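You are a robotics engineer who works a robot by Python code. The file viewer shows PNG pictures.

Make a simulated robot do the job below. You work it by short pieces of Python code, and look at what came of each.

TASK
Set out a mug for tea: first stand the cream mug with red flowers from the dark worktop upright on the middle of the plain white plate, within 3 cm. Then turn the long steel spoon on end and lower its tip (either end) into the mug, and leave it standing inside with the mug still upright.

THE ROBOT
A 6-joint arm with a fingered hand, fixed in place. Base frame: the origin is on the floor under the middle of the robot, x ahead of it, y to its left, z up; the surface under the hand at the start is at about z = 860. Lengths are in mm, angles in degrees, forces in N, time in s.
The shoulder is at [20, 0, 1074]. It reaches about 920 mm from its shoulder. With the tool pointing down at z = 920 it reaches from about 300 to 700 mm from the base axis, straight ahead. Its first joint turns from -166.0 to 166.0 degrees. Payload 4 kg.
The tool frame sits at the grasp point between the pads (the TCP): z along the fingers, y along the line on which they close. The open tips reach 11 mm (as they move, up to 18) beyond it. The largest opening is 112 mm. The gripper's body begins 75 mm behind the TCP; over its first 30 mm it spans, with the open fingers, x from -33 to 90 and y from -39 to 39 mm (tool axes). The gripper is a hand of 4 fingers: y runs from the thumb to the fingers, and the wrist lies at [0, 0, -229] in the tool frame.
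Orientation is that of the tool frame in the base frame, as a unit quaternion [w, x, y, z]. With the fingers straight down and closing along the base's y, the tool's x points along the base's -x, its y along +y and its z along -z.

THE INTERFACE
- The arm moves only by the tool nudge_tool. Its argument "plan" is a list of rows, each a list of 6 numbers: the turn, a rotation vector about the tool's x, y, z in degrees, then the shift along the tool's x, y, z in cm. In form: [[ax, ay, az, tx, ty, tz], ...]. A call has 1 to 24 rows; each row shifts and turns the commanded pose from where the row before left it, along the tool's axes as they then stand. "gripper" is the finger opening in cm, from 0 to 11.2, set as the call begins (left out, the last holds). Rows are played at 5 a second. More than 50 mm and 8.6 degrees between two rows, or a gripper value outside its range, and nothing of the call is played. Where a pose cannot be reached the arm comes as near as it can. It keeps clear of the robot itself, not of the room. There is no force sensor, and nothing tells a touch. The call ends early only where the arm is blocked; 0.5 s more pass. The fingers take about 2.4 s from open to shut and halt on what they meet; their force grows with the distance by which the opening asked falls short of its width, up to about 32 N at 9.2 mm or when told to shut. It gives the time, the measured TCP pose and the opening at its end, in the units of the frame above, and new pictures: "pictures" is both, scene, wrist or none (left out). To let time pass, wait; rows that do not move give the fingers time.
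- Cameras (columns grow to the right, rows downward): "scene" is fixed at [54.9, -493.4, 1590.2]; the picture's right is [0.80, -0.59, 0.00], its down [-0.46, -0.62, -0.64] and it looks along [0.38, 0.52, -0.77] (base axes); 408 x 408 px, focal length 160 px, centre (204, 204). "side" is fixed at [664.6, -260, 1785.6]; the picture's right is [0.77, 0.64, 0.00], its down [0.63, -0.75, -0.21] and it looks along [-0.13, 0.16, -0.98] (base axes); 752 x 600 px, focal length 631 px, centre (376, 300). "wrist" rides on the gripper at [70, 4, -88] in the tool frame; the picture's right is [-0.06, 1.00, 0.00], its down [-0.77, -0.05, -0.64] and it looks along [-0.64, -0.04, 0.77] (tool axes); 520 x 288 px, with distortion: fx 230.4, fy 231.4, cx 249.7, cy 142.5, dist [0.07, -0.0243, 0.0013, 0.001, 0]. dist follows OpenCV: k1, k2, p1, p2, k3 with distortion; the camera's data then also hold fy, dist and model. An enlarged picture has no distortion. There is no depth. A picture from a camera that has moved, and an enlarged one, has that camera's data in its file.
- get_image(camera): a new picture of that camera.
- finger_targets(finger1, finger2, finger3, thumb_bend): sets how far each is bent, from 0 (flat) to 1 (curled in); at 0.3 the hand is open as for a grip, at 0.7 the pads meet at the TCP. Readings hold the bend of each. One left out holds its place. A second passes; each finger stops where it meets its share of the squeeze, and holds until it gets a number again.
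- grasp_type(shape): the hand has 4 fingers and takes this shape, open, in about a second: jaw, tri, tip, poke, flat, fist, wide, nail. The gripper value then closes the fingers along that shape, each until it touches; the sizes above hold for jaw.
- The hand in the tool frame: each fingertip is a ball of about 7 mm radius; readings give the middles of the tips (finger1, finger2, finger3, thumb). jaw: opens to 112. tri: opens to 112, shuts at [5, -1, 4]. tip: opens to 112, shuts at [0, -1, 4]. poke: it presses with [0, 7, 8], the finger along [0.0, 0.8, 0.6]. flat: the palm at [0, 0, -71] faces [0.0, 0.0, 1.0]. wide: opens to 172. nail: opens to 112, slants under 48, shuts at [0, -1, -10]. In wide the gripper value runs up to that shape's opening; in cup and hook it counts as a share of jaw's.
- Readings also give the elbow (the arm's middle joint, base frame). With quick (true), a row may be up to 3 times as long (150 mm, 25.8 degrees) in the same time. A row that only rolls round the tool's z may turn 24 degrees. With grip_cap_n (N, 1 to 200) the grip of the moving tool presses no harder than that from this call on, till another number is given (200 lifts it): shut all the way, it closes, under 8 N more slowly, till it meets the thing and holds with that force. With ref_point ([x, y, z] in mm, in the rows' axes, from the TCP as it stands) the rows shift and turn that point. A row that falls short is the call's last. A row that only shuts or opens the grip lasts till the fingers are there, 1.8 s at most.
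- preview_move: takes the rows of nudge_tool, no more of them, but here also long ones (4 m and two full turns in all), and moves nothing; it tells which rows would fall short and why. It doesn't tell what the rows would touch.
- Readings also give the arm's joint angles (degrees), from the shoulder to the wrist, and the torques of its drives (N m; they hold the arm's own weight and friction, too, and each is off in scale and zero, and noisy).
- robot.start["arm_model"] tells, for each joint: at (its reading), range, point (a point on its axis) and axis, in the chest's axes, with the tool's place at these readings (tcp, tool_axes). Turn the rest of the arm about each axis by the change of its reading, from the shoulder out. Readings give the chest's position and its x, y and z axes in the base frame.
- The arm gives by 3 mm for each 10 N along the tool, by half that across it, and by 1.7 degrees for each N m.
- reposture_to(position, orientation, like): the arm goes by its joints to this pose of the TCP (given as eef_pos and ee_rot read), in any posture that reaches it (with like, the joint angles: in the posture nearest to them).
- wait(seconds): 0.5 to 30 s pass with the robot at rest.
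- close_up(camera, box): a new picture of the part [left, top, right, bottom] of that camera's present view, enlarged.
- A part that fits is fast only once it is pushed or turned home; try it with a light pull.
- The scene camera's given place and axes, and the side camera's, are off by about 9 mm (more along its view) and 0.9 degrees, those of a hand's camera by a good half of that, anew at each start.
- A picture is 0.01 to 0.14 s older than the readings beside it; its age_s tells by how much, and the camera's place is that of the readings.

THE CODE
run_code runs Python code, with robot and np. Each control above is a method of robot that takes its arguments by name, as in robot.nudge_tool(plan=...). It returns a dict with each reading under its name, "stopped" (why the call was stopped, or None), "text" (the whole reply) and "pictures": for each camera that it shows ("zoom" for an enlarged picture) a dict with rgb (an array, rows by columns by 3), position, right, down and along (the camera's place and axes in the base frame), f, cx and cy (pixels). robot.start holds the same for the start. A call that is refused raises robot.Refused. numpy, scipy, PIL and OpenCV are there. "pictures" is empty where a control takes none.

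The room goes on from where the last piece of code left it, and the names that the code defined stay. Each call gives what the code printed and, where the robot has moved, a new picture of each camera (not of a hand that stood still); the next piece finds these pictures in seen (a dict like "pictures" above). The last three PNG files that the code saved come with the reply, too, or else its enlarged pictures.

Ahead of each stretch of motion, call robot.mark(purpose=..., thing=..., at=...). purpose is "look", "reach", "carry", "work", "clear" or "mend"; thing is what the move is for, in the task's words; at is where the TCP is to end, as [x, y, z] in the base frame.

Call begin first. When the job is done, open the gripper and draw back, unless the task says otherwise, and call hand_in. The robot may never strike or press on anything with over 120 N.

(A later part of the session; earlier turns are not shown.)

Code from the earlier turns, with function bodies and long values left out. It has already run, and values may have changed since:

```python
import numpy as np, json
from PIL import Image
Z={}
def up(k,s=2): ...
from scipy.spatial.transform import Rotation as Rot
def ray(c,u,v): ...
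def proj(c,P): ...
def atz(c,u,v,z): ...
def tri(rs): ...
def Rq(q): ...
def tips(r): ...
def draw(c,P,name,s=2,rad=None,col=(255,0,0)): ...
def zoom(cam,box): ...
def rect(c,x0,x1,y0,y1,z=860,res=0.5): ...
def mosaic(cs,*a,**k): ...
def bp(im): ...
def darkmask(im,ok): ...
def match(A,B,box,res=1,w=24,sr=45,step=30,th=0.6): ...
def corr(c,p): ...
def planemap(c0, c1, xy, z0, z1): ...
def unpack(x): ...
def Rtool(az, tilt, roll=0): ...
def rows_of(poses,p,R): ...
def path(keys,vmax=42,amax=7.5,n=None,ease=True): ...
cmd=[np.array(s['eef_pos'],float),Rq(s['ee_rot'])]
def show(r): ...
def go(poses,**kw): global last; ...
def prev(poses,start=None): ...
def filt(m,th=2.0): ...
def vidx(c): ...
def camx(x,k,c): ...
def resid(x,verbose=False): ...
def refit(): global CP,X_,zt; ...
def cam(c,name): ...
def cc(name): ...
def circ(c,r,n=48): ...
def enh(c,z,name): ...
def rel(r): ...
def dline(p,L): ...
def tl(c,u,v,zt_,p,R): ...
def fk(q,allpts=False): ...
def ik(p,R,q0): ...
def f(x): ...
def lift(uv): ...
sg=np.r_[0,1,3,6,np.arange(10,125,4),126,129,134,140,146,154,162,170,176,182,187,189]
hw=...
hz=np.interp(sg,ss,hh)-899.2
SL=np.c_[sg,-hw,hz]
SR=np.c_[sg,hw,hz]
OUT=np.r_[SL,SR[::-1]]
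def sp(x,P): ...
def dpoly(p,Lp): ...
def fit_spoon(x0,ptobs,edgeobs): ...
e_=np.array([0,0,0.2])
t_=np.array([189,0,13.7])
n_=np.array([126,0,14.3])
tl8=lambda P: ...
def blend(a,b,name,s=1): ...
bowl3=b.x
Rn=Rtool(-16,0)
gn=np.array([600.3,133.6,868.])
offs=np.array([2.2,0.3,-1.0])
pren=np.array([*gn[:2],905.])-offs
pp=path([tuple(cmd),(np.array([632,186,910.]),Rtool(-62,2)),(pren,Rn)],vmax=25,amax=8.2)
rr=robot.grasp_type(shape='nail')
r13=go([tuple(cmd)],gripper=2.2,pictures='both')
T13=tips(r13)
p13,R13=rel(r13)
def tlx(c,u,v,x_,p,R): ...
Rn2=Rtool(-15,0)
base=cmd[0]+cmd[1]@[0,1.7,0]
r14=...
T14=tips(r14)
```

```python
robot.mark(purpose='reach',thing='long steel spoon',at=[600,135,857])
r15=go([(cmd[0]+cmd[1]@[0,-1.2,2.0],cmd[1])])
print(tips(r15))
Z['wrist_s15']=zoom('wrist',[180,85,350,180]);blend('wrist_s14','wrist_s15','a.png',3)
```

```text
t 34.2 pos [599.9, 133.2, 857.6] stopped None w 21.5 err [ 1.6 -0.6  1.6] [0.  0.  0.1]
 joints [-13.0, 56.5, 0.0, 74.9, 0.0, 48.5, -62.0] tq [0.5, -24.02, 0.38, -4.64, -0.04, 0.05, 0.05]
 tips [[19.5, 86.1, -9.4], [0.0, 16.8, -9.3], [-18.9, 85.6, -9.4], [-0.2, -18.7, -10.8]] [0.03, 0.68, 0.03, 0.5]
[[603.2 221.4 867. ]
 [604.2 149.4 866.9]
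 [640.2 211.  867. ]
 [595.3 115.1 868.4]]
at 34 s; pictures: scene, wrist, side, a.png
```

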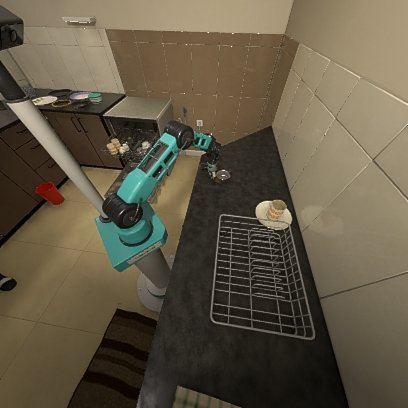

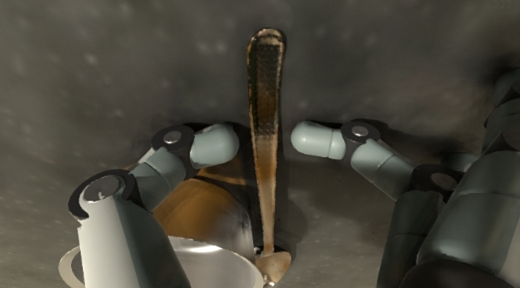

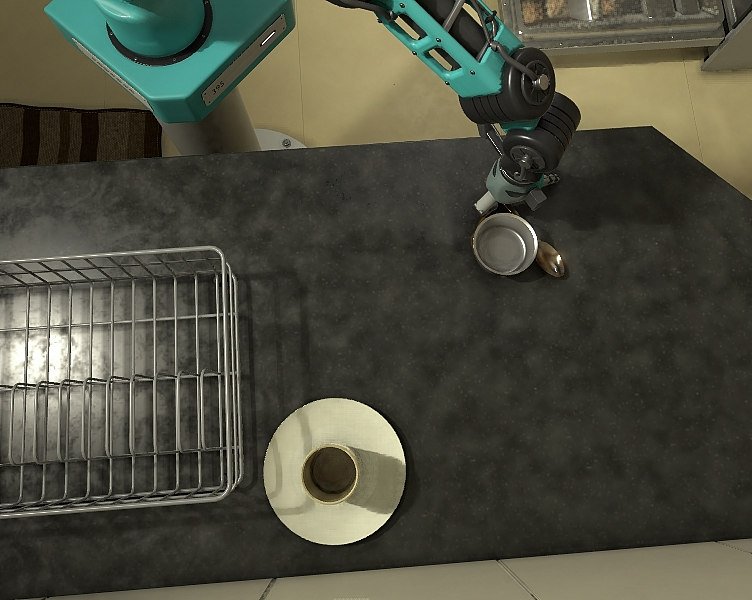

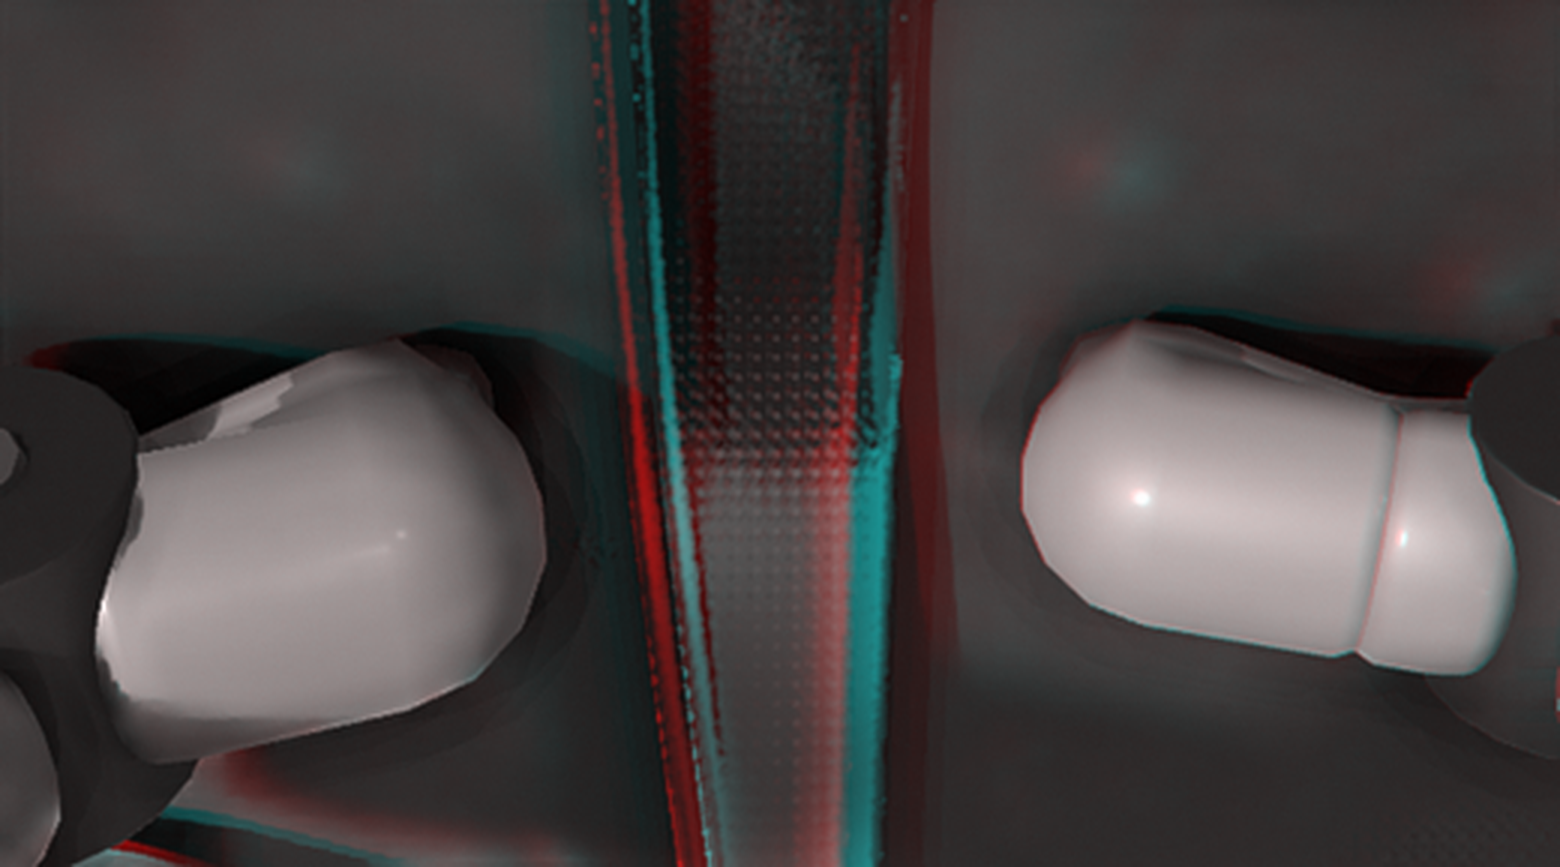

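```python
robot.mark(purpose='reach',thing='long steel spoon',at=[600,134,856])
r16=go([(cmd[0]+cmd[1]@[0,0,1.4],cmd[1])])
Z['wrist_s16']=zoom('wrist',[180,85,350,180]);blend('wrist_s15','wrist_s16','a.png',2)
r17=go([tuple(cmd)],gripper=0,grip_cap_n=5,pictures='both')
Z['wrist_s17']=zoom('wrist',[180,85,350,180]);Z['scene_s17']=zoom('scene',[200,155,234,189])
up('wrist_s17',3);up('scene_s17',2)
```

```text
t 34.9 pos [599.8, 133.9, 855.5] stopped None w 22.6 err [1.5 0.1 0.9] [0.  0.  0.1]
 joints [-13.0, 56.6, 0.0, 74.9, 0.0, 48.4, -62.0] tq [0.41, -22.39, 0.4, -4.15, 0.02, -0.14, 0.01]
 tips [[19.5, 86.1, -9.4], [0.0, 16.8, -9.3], [-18.9, 85.6, -9.4], [-0.2, -18.7, -10.8]] [0.03, 0.68, 0.03, 0.5]
t 35.6 pos [600.0, 133.5, 855.8] stopped None w 13.7 err [ 1.7 -0.3  1.2] [-0.  -0.1 -0.1]
 joints [-13.0, 56.6, 0.0, 74.9, 0.1, 48.5, -62.0] tq [-0.77, -22.1, 0.19, -4.06, -0.18, -0.08, 0.03]
 tips [[19.5, 86.1, -9.4], [-0.2, 12.0, -9.5], [-18.9, 85.6, -9.4], [0.2, -14.2, -11.1]] [0.03, 0.72, 0.03, 0.55]
at 36 s; pictures: scene, wrist, side, a.png, wrist_s17.png, scene_s17.png
```

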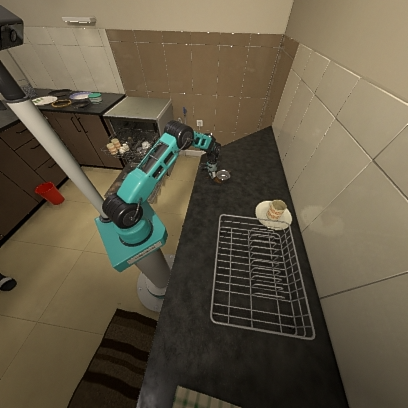

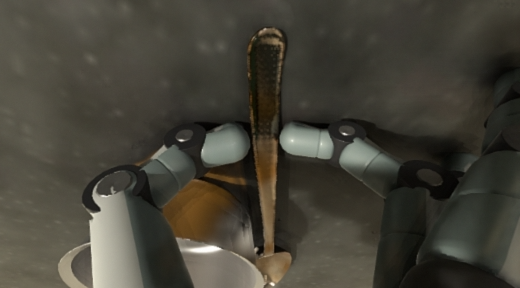

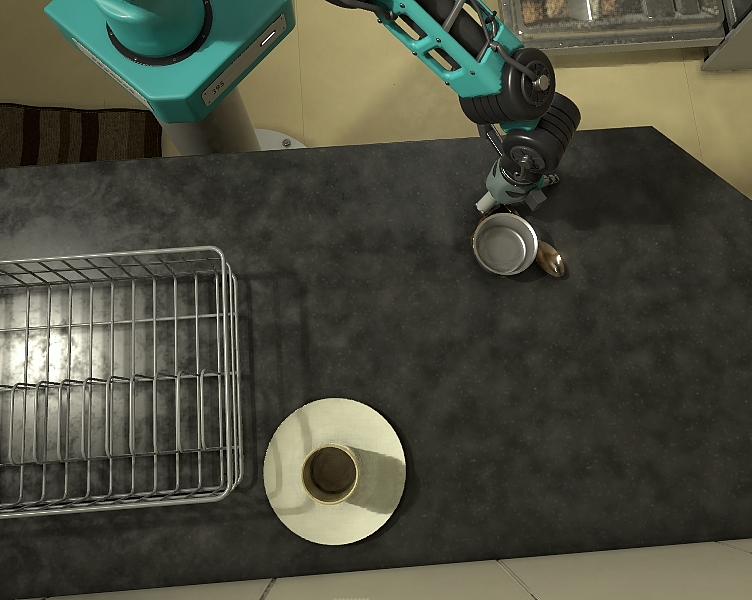

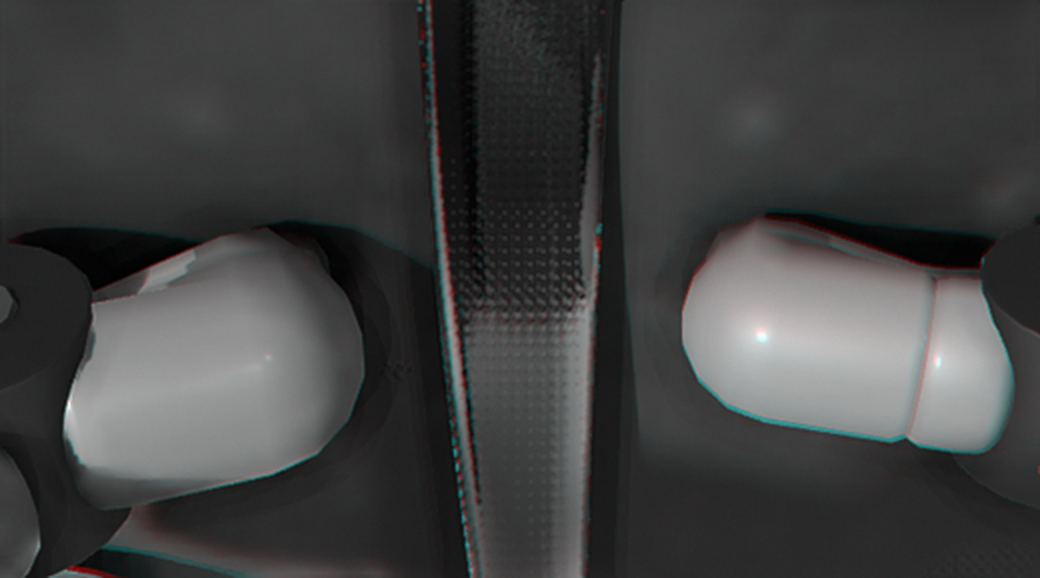

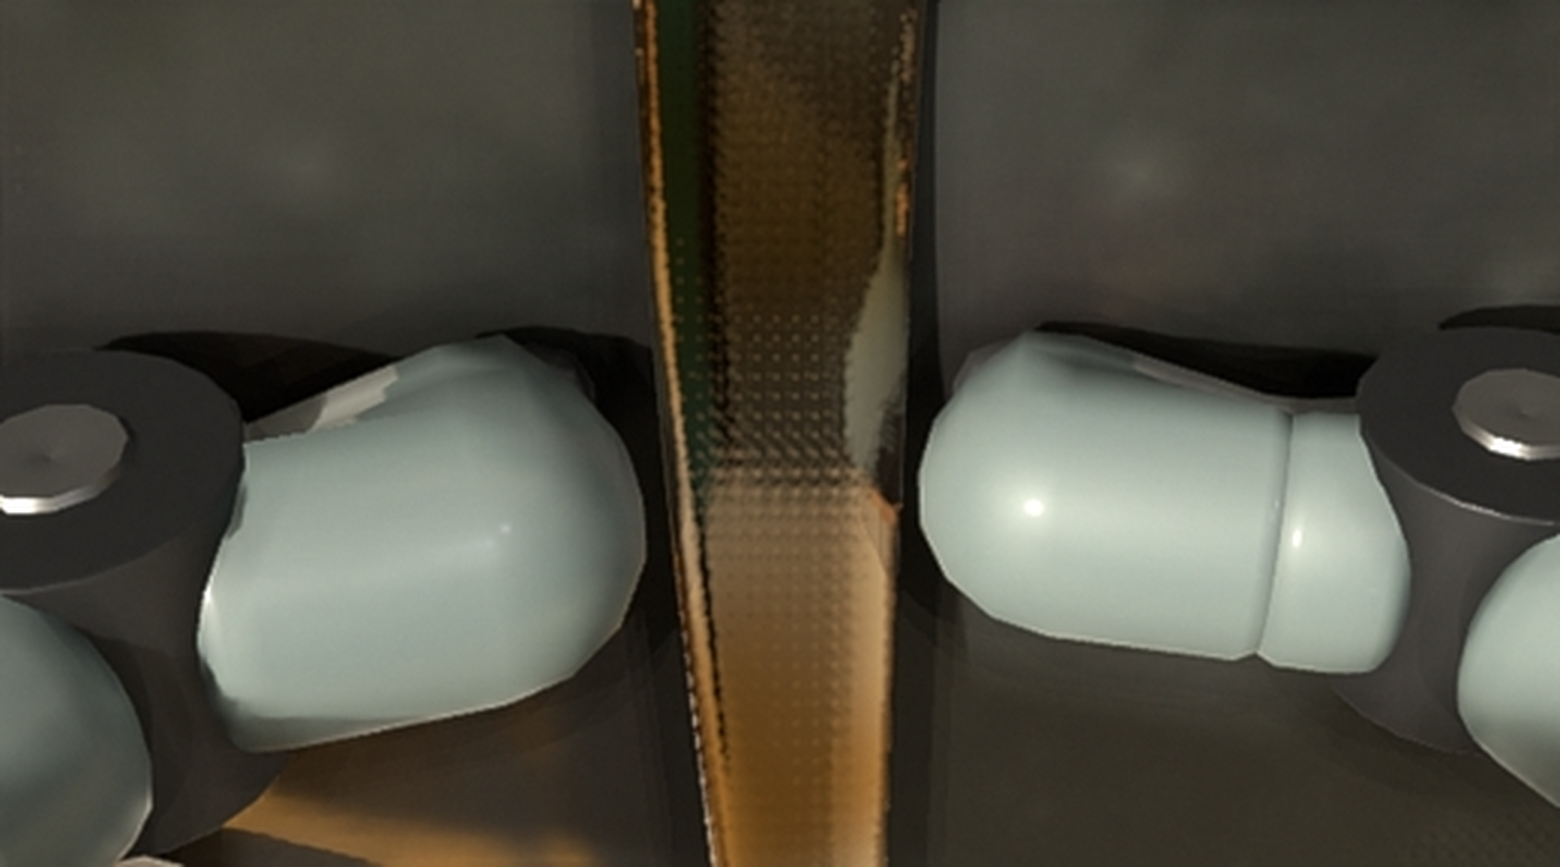

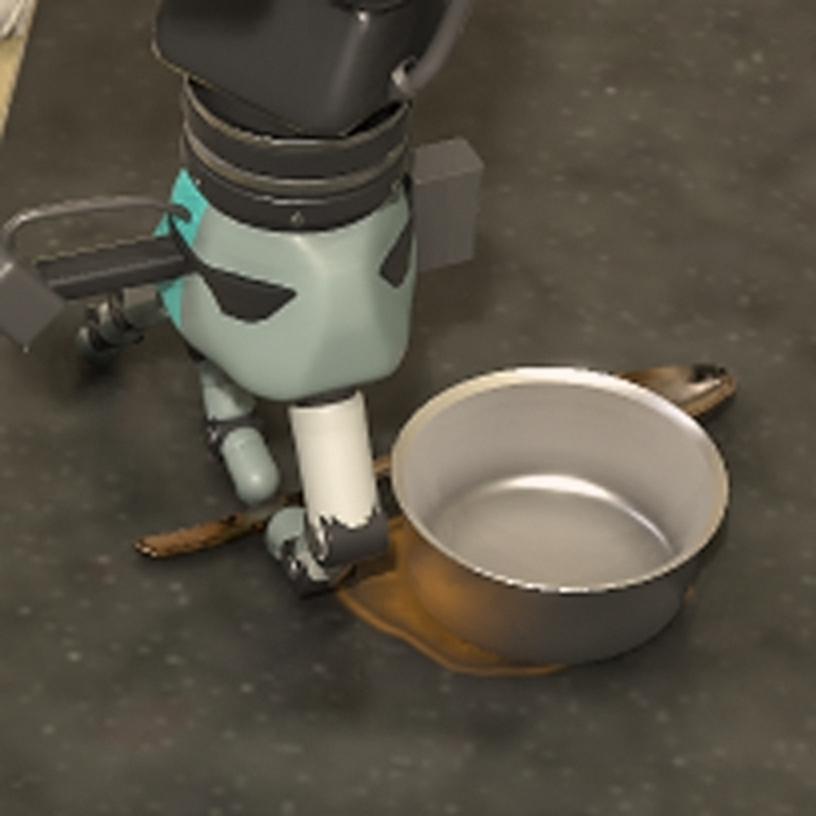

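```python
Z['wrist_s18']=zoom('wrist',[180,85,350,180]);blend('wrist_s17','wrist_s18','a.png',3)
Z['wrist_s18b']=zoom('wrist',[222,118,308,166]);im=Z['wrist_s18b']['rgb'].astype(float);Image.fromarray((255*(im/255)**0.55).astype(np.uint8)).resize((1560,867),Image.LANCZOS).save('b.png')
print(r17['text'])
```

```text
time: 35.6
eef_pos: [600.0, 133.5, 855.8]
ee_rot: [0.001, 0.131, 0.991, 0.0]
grip_width: 13.7
shape: nail
bend: [0.03, 0.72, 0.03, 0.55]
fingertips: [[19.5, 86.1, -9.4], [-0.2, 12.0, -9.5], [-18.9, 85.6, -9.4], [0.2, -14.2, -11.1]]
joint angles: [-13.0, 56.6, 0.0, 74.9, 0.1, 48.5, -62.0]
joint torques: [-0.77, -22.1, 0.19, -4.06, -0.18, -0.08, 0.03]
elbow: [356.7, 79.9, 1255.6]
joints allow a turn about the tool's z of: [230.0, -110.0]
chest position: [-0.4, -0.6, 1072.6]
chest axes: [[1.0, 0.0, 0.0001], [0.0, 1.0, 0.0], [-0.0001, 0.0, 1.0]]
at 36 s; pictures: a.png, b.png
```

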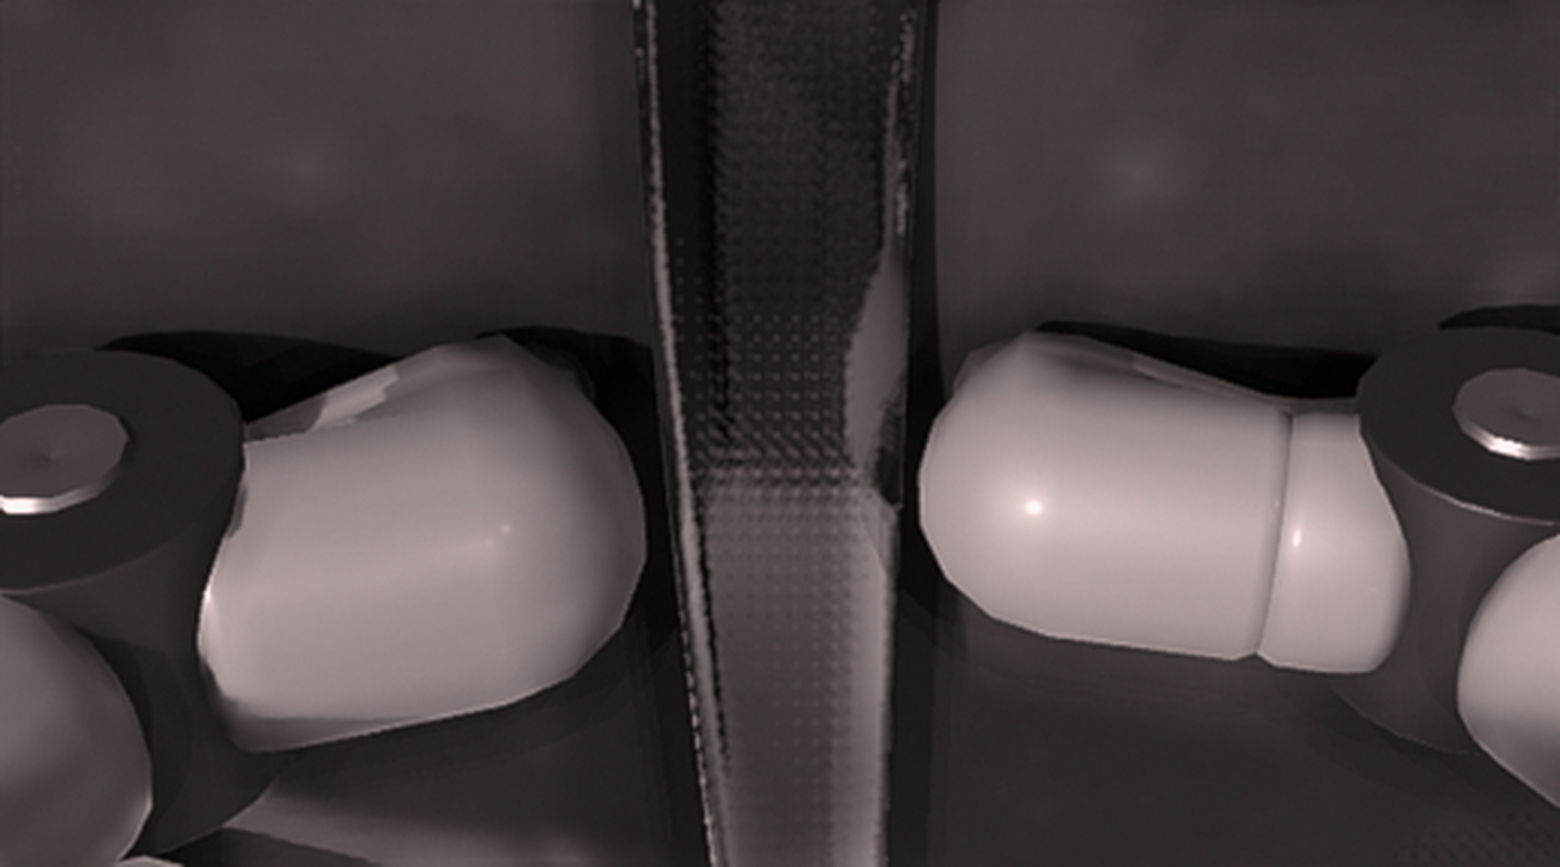

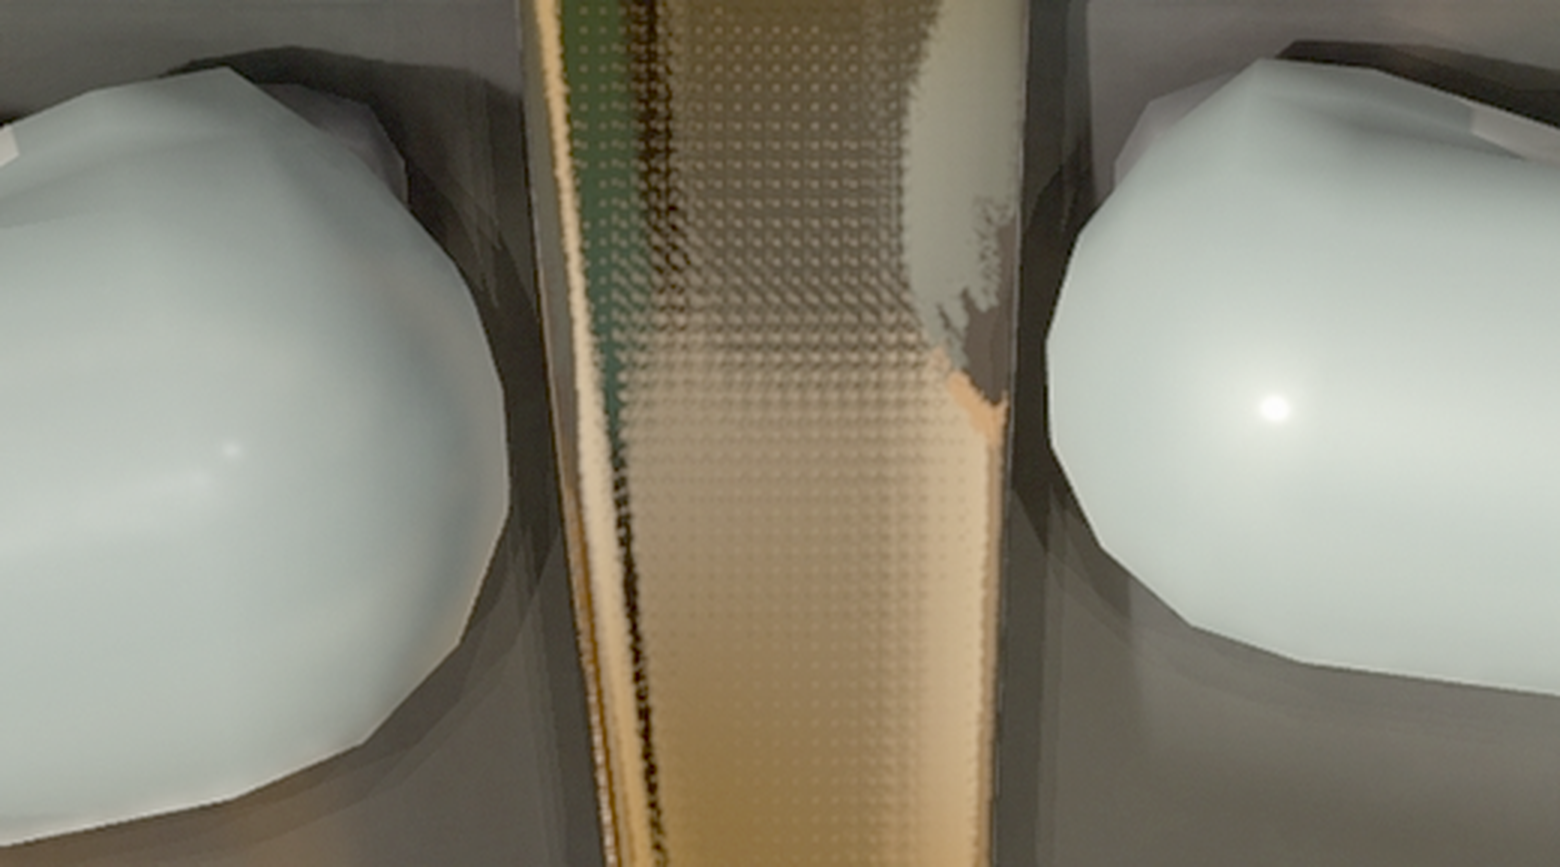

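```python
r19=go([tuple(cmd)]*4)
Z['wrist_s19']=zoom('wrist',[180,85,350,180]);blend('wrist_s18','wrist_s19','a.png',3)
```

```text
t 36.7 pos [601.1, 134.8, 856.6] stopped None w 6.9 err [2.8 1.  2. ] [ 0.4 -0.2  0.1]
 joints [-12.8, 56.5, 0.0, 74.9, -0.6, 48.2, -61.8] tq [0.93, -22.05, 0.75, -3.26, 0.38, 0.1, 0.07]
 tips [[18.4, 83.3, -7.2], [-0.4, 7.6, -10.5], [-18.8, 83.5, -7.9], [-0.2, -13.3, -12.6]] [0.07, 0.74, 0.06, 0.92]
at 37 s; pictures: scene, wrist, side, a.png
```

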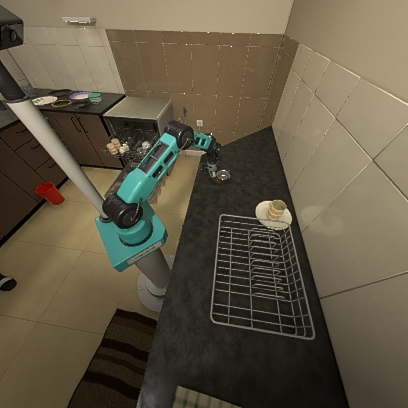

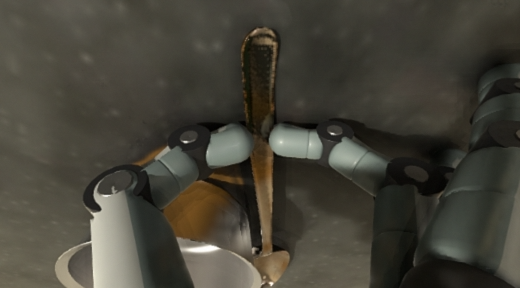

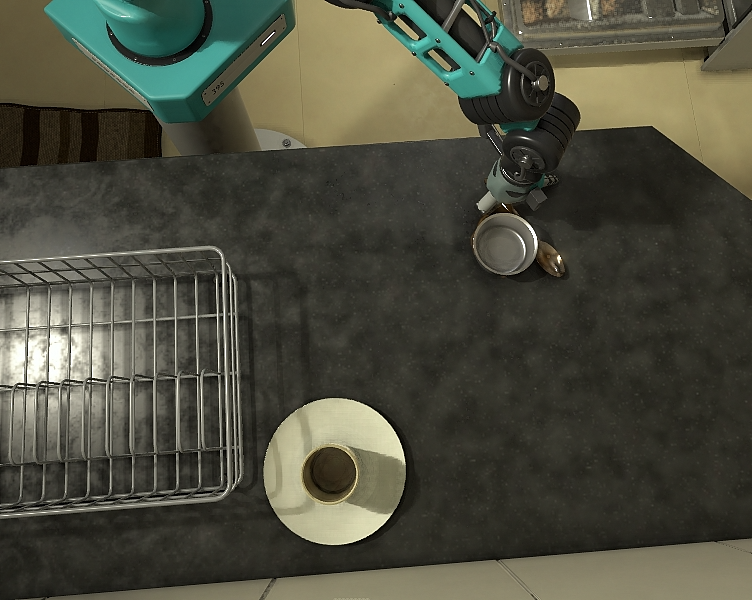

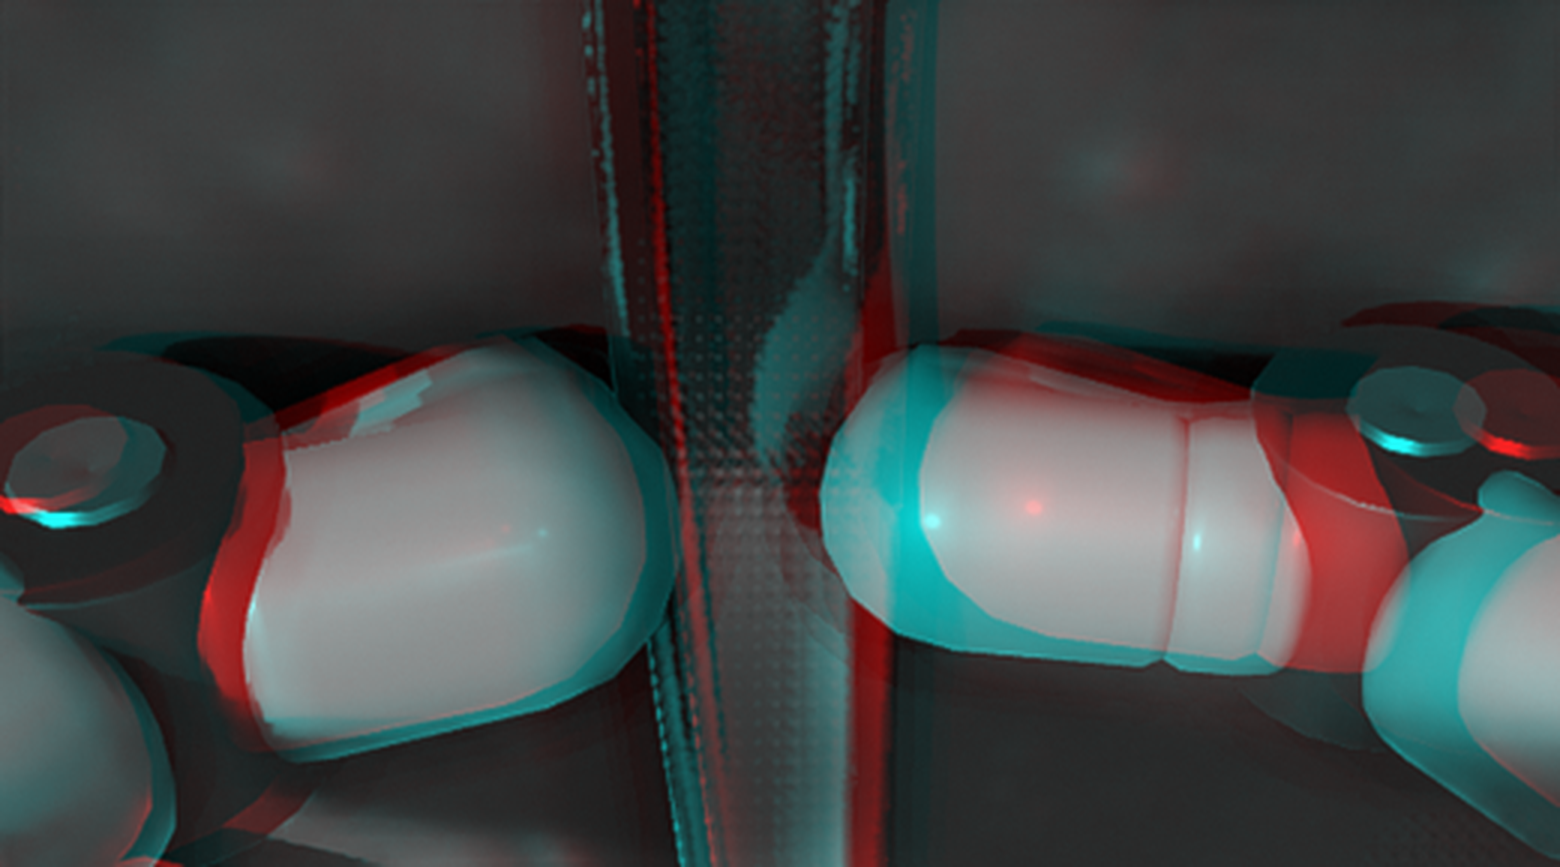

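```python
b0=cmd[0].copy();yv=cmd[1][:,1]
robot.mark(purpose='carry',thing='long steel spoon',at=(b0+[0,0,24]+yv*7).round().tolist())
r20=go([(b0+[0,0,3],cmd[1]),(b0+[0,0,9]+yv*1,cmd[1]),(b0+[0,0,17]+yv*4,cmd[1]),(b0+[0,0,24]+yv*7,cmd[1])],pictures='both')
Z['wrist_s20']=zoom('wrist',[180,85,350,180]);Z['scene_s20']=zoom('scene',[198,150,238,190]);Z['side_s20']=zoom('side',[455,160,605,290])
up('wrist_s20',3);up('scene_s20',2);up('side_s20',1)
```

```text
t 38.0 pos [601.0, 140.3, 878.7] stopped None w 4.7 err [ 0.9 -0.2  0.1] [ 0.   0.  -0.1]
 joints [-13.6, 54.9, 0.0, 73.7, 0.0, 51.4, -61.4] tq [-0.08, -24.37, 0.29, -5.12, -0.08, 0.11, 0.04]
 tips [[18.5, 71.8, 0.8], [0.1, 8.4, -9.2], [-19.5, 75.3, -2.4], [0.2, -12.2, -11.5]] [0.2, 0.74, 0.14, 0.93]
at 38 s; pictures: scene, wrist, side, wrist_s20.png, scene_s20.png, side_s20.png
```

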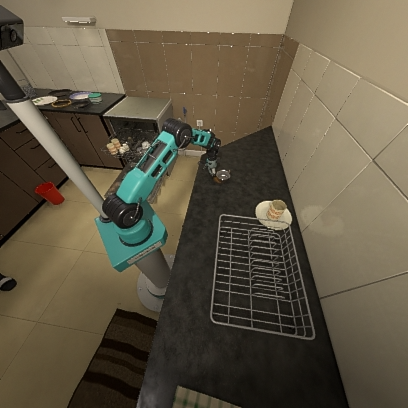

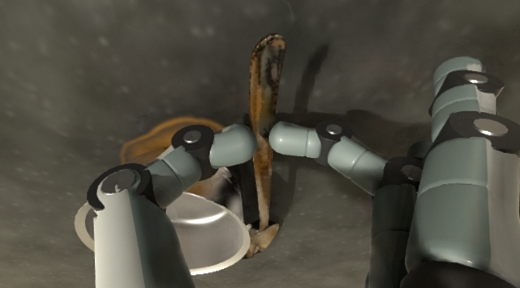

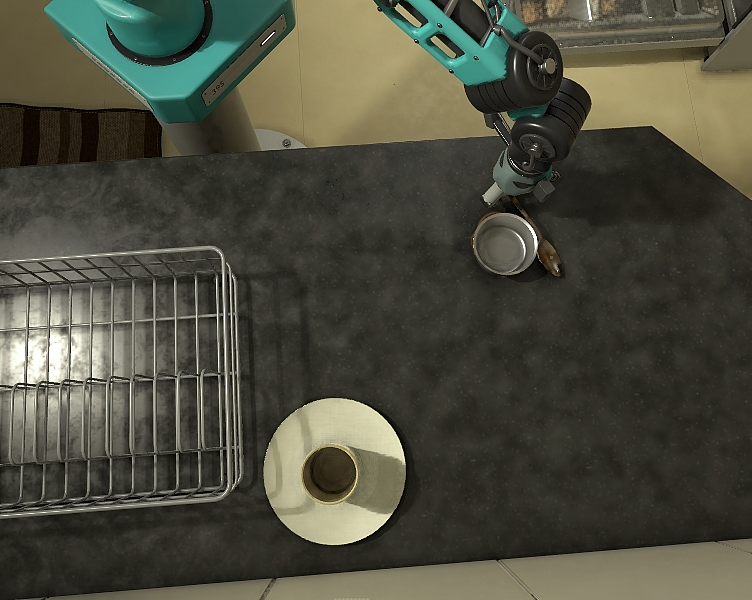

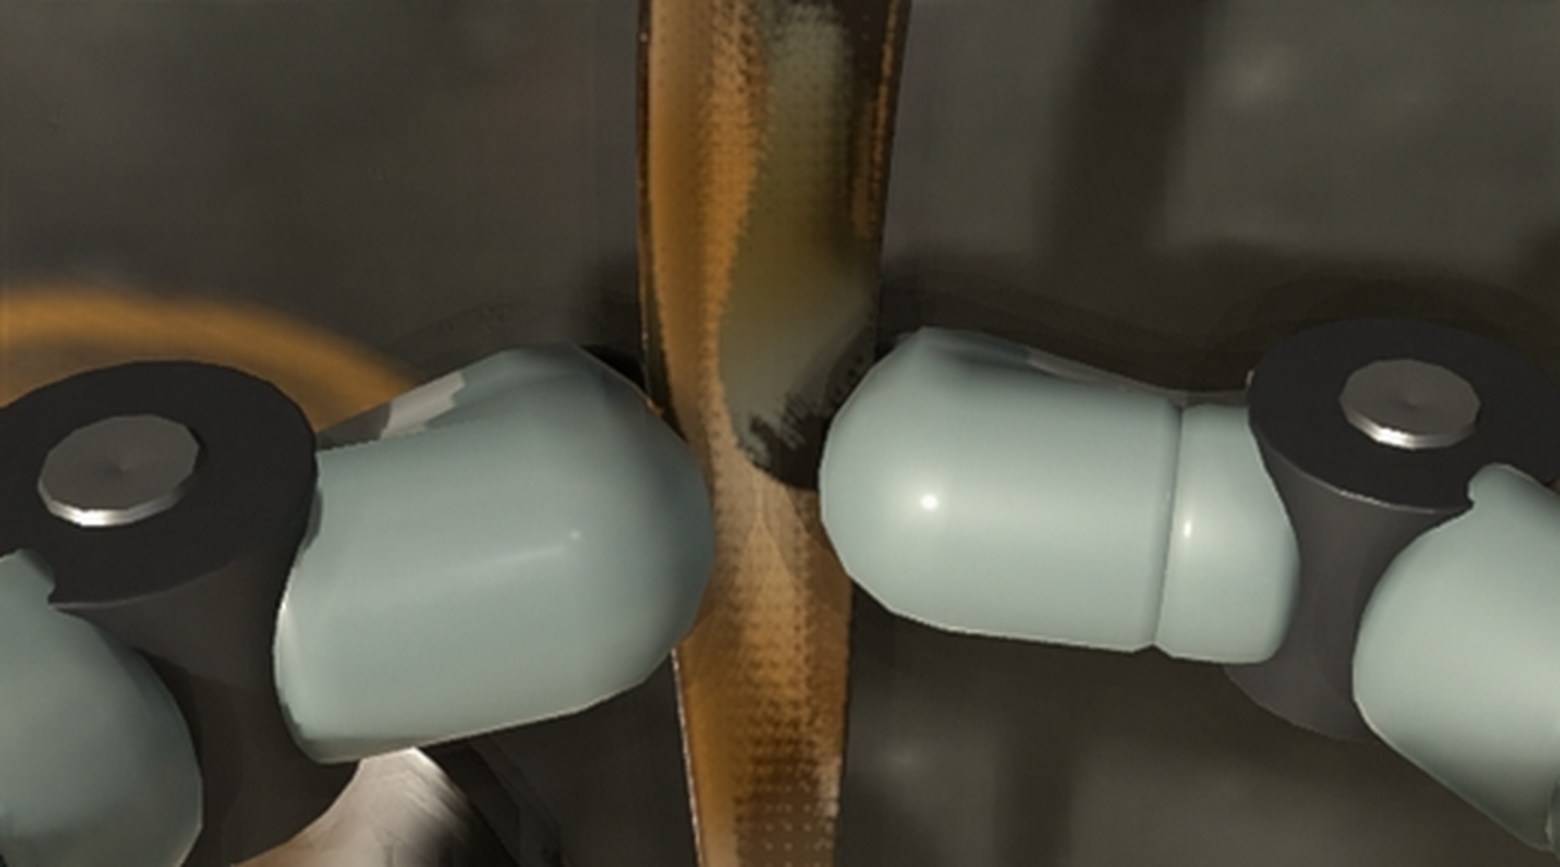

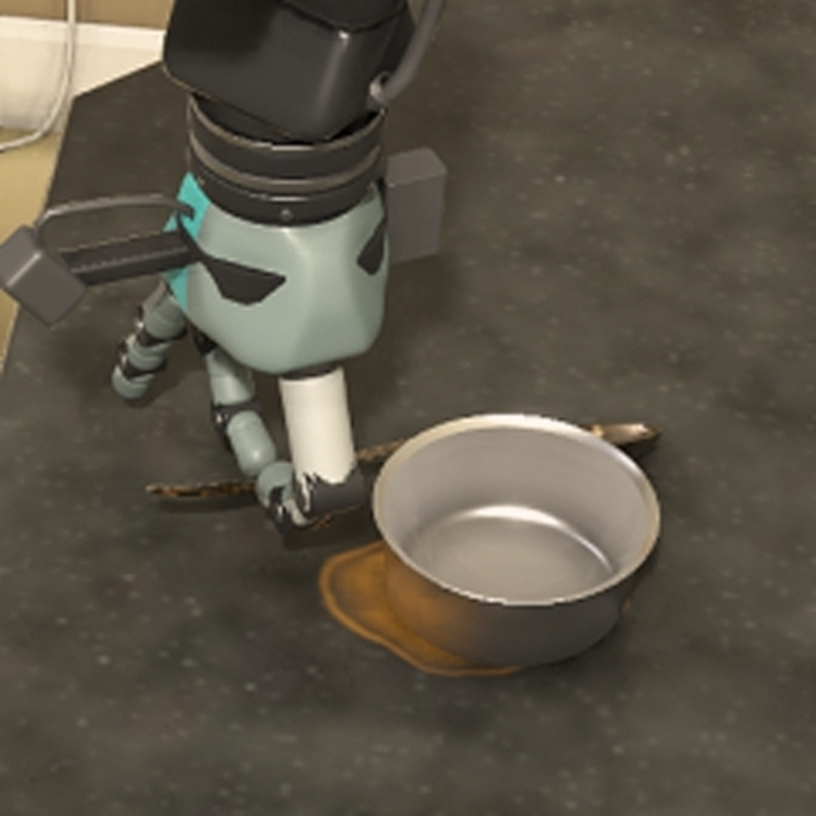

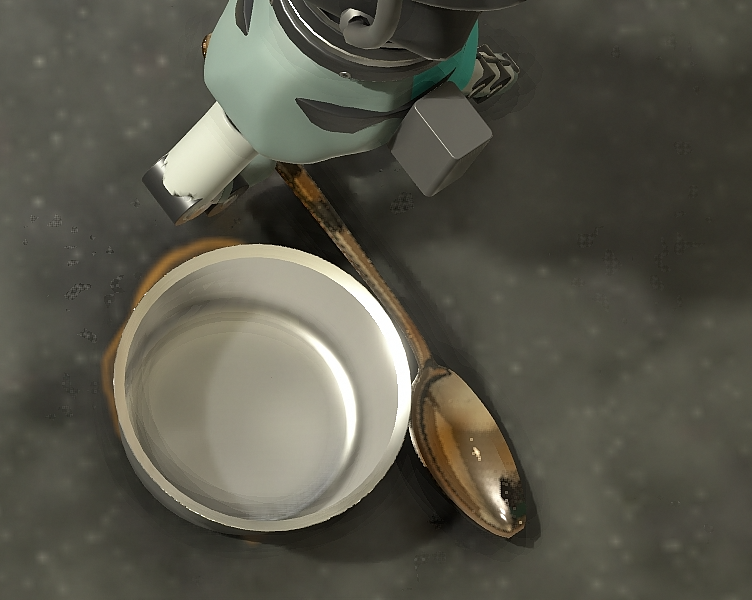

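```python
Z['wrist_s21']=zoom('wrist',[140,15,400,275]);Z['wrist_s21b']=zoom('wrist',[180,85,350,180])
p20,R20=rel(r20)
E,e=tri([ray(cam(r20['pictures']['wrist'],'wrist'),274,34),ray(cc('scene_s20'),146/2,489/2)]);print('end',E,e,(E-p20)@R20)
Tp,e=tri([ray(cc('side_s20'),518,534),ray(cc('scene_s20'),661/2,432/2)]);print('tip',Tp,e,(Tp-p20)@R20,np.linalg.norm(Tp-E))
ptobs=[(cam(r20['pictures']['wrist'],'wrist'),(274,34),e_),(cc('scene_s20'),(73,244.5),e_),(cc('side_s20'),(518,534),t_),(cc('scene_s20'),(330.5,216),t_),(cc('side_s20'),(425,364),n_)]
edge=[(cc('side_s20'),np.array([(455,374),(495,415),(520,470),(526,510),(414,420),(440,475),(480,520),(277,170),(301,167),(336,240),(349,231)])),
(cc('wrist_s20'),np.array([(640,50),(905,50),(643,250),(883,250),(690,780),(840,780)])/3)]
xs,res=fit_spoon([*E,-19,12,-25],ptobs,edge);print(xs,np.abs(res).max())
for i in range(4,20,2): print(sg[i],(sp(xs,SL[i])-p20)@R20,(sp(xs,SR[i])-p20)@R20)
print('lowest outline',sp(xs,OUT)[:,2].min())
draw(cc('wrist_s21'),sp(xs,OUT),'a',s=3);blend('wrist_s20','wrist_s21b','b.png',2);draw(cc('side_s20'),sp(xs,OUT),'c',s=1)
```

```text
end [561.1 153.5 891.7] [0.1, 0.1] [ 41.9   2.3 -13. ]
tip [740.4  93.  869.6] [1.0, 1.0] [-146.9   -9.5    9.1] 190.43206039128106
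[561.3 152.8 891.7 -20.4  10.1 -30.8] 1.504072335510216
10 [ 31.8  -4.7 -14.2] [31.9  6.2 -7.8]
18 [ 23.9  -5.3 -12.9] [24.   5.6 -6.6]
26 [ 16.   -5.8 -11.8] [16.1  4.9 -5.5]
34 [  8.   -6.1 -10.7] [ 8.2  4.2 -4.7]
42 [ 0.1 -6.3 -9.7] [ 0.2  3.6 -3.9]
50 [-8.  -6.1 -9.2] [-7.9  3.2 -3.7]
58 [-16.1  -5.8  -8.7] [-16.    2.8  -3.7]
66 [-24.2  -5.6  -8.3] [-24.1   2.5  -3.6]
lowest outline 863.3469597427198
at 38 s; pictures: a.png, b.png, c.png
```

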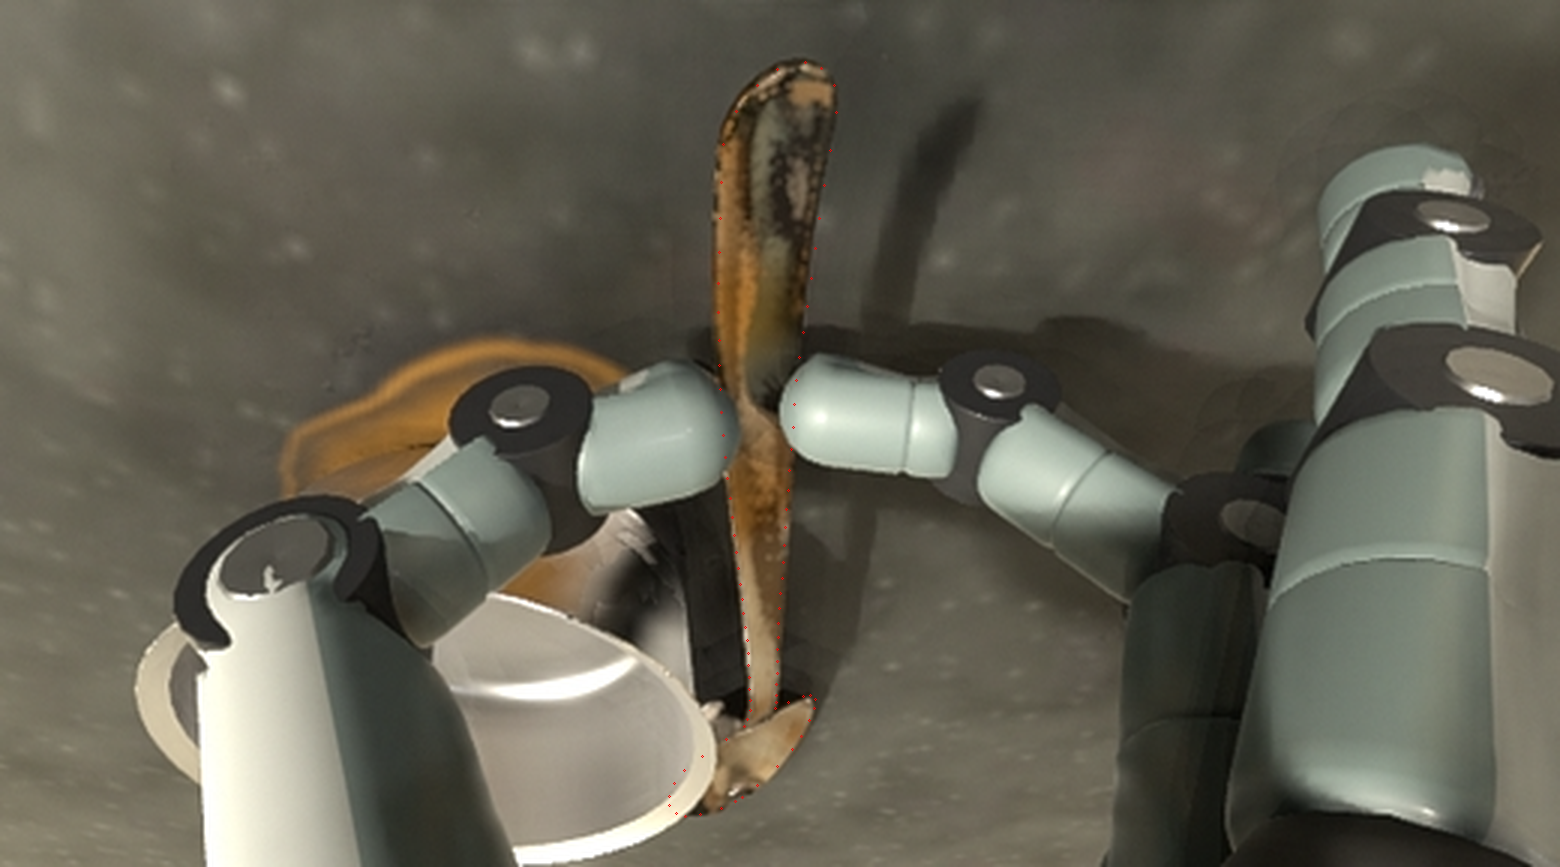

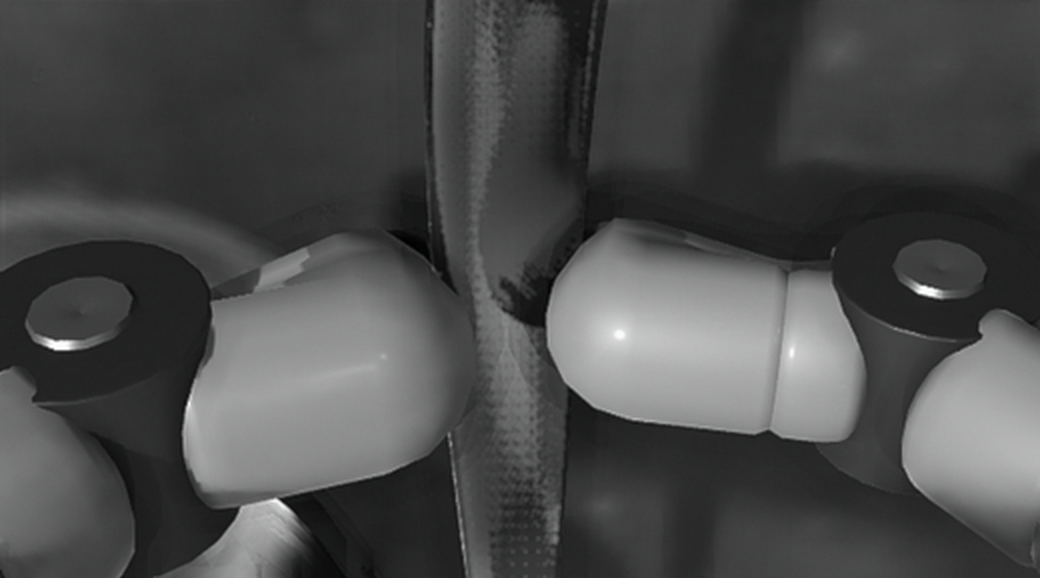

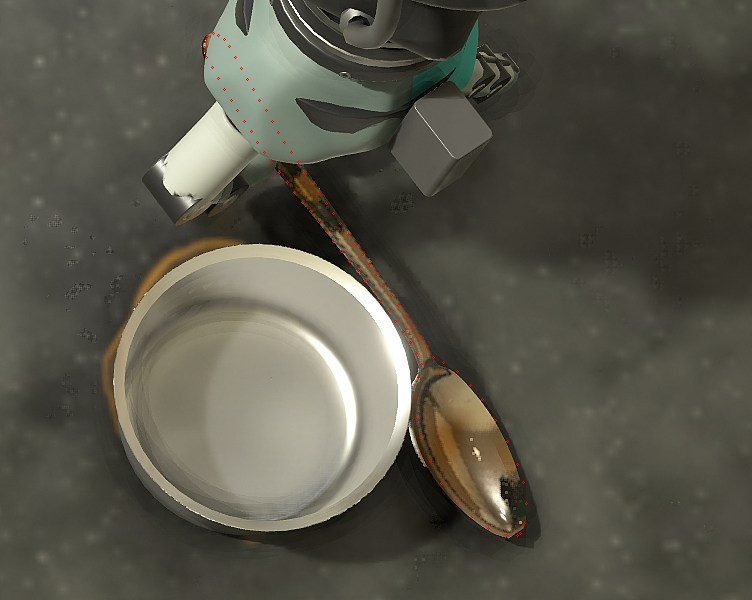

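```python
back=[]
for s_ in np.arange(130,188,6):
    h_=np.interp(s_,sg,hw);z_=np.interp(s_,sg,hz);dep=np.interp(s_,[126,134,146,156,170,182,189],[1,5,9,9.5,7.5,4,1])
    for a in np.linspace(-1,1,7): back.append([s_,a*h_,z_-1-(dep-1)*(1-a*a)])
SALL=np.r_[OUT,back]
St=(sp(xs,SALL)-p20)@R20;tip_t=(sp(xs,t_)-p20)@R20;pin_t=np.array([0,-1.4,-6.8])
z_low0=sp(xs,SALL)[:,2].min();print('low now',z_low0,'tip',tip_t)
ax=R20@(pin_t-tip_t);ax/=np.linalg.norm(ax);e0_=np.degrees(np.arcsin(ax[2]));a0_=np.degrees(np.arctan2(ax[1],ax[0]));print(e0_,a0_)
mh=np.cross(ax,[0,0,1.]);mh/=np.linalg.norm(mh)
handpts=[((0,-13,-11),8),((0,-30,-18),10),((0,-47,-36),12),((0,-25,-72),12),((0,8,-9),7),((0,26,-17),9),((0,47,-33),10),((19,80,-4),8),((-19,80,-4),8),((19,62,-30),10),((-19,62,-30),10),
((25,30,-80),10),((-25,30,-80),10),((25,-30,-80),10),((-25,-30,-80),10),((-48,0,-85),12),((-48,0,-115),12),((75,4,-92),20),((0,0,-150),42),((0,0,-229),60)]
HP=np.array([h[0] for h in handpts],float);HR=np.array([h[1] for h in handpts],float)
def dbowl(P):
    r=np.linalg.norm(P[:,:2]-bowl3[:2],axis=1);rb=np.interp(P[:,2],[860,899],[38,47.2])
    return np.where(P[:,2]<899.5,r-rb,np.where(r<47.2,P[:,2]-899.5,np.hypot(r-47.2,P[:,2]-899.5)))
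tip0=sp(xs,t_)
def turnpose(e,da,rho,dxy,dz):
    R=Rot.from_euler('z',da,degrees=True).as_matrix()@Rot.from_rotvec(mh*np.radians(e-e0_)).as_matrix()@Rot.from_rotvec(ax*np.radians(rho)).as_matrix()@R20
    p=np.zeros(3);p[:2]=tip0[:2]+dxy-(R@tip_t)[:2];p[2]=z_low0+dz-(St@R.T)[:,2].min()
    return p,R
q=np.array(r20['joint angles'])
def check(poses,q=q):
    for p,R in poses:
        q,er=ik(p,R,q);H=p+HP@R.T;S=p+St@R.T
        print(p,'z',R[:,2].round(2).tolist(),'q',q[[0,1,3,4,5,6]].round(0),'er %.1f'%er,'hand-bowl %.0f table %.0f spoon-bowl %.0f'%((dbowl(H)-HR).min(),(H[:,2]-HR).min()-860,dbowl(S).min()))
for sgn in (-1,):
    ts=np.linspace(0,1,13)
    check([turnpose(e0_+(84-e0_)*t,-35*t,sgn*85*t,np.array([-4,10])*t,0) for t in ts])
```

```text
low now 862.4035269539886 tip [-146.4   -8.7    8.6]
5.99112558603602 162.0952214590615
[601.  140.3 878.7] z [0.0, 0.0, -1.0] q [-14.  55.  74.  -0.  51. -61.] er 0.0 hand-bowl 11 table 15 spoon-bowl 7
[605.3 148.2 892. ] z [-0.06, 0.15, -0.99] q [ -9.  56.  69. -17.  56. -48.] er 0.0 hand-bowl 15 table 33 spoon-bowl 9
[611.8 155.  906. ] z [-0.1, 0.31, -0.95] q [ -4.  60.  61. -37.  59. -30.] er 0.0 hand-bowl 20 table 45 spoon-bowl 11
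[620.2 160.3 920.9] z [-0.11, 0.46, -0.88] q [  1.  66.  47. -62.  59.  -5.] er 0.0 hand-bowl 28 table 57 spoon-bowl 13
[630.3 163.9 935.6] z [-0.09, 0.6, -0.8] q [  4.  72.  35. -78.  53.  15.] er 4.3 hand-bowl 35 table 67 spoon-bowl 14
[641.8 165.6 950.1] z [-0.05, 0.71, -0.7] q [  7.  75.  31. -83.  45.  24.] er 5.8 hand-bowl 43 table 78 spoon-bowl 16
[654.4 165.2 963.4] z [0.03, 0.81, -0.59] q [  9.  77.  28. -85.  36.  32.] er 3.0 hand-bowl 51 table 89 spoon-bowl 18
[667.8 162.7 975.3] z [0.12, 0.87, -0.48] q [ 10.  86.   8. -90.  29.  50.] er 0.0 hand-bowl 59 table 97 spoon-bowl 20
[681.6 158.1 985.7] z [0.24, 0.89, -0.38] q [ 12.  94. -11. -89.  22.  66.] er 0.0 hand-bowl 66 table 105 spoon-bowl 22
[695.3 151.3 994.3] z [0.37, 0.89, -0.28] q [ 12. 101. -26. -84.  19.  79.] er 0.0 hand-bowl 66 table 105 spoon-bowl 24
[ 708.7  142.5 1001. ] z [0.5, 0.84, -0.21] q [ 12. 107. -38. -77.  18.  90.] er 0.0 hand-bowl 63 table 103 spoon-bowl 27
[ 721.3  131.9 1005.8] z [0.63, 0.76, -0.15] q [ 12. 112. -49. -69.  20. 100.] er 0.0 hand-bowl 61 table 100 spoon-bowl 30
[ 732.8  119.6 1008.5] z [0.74, 0.66, -0.11] q [ 10. 116. -57. -59.  24. 107.] er 0.0 hand-bowl 59 table 99 spoon-bowl 33
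at 38 s; pictures: none, as the robot has not moved
```

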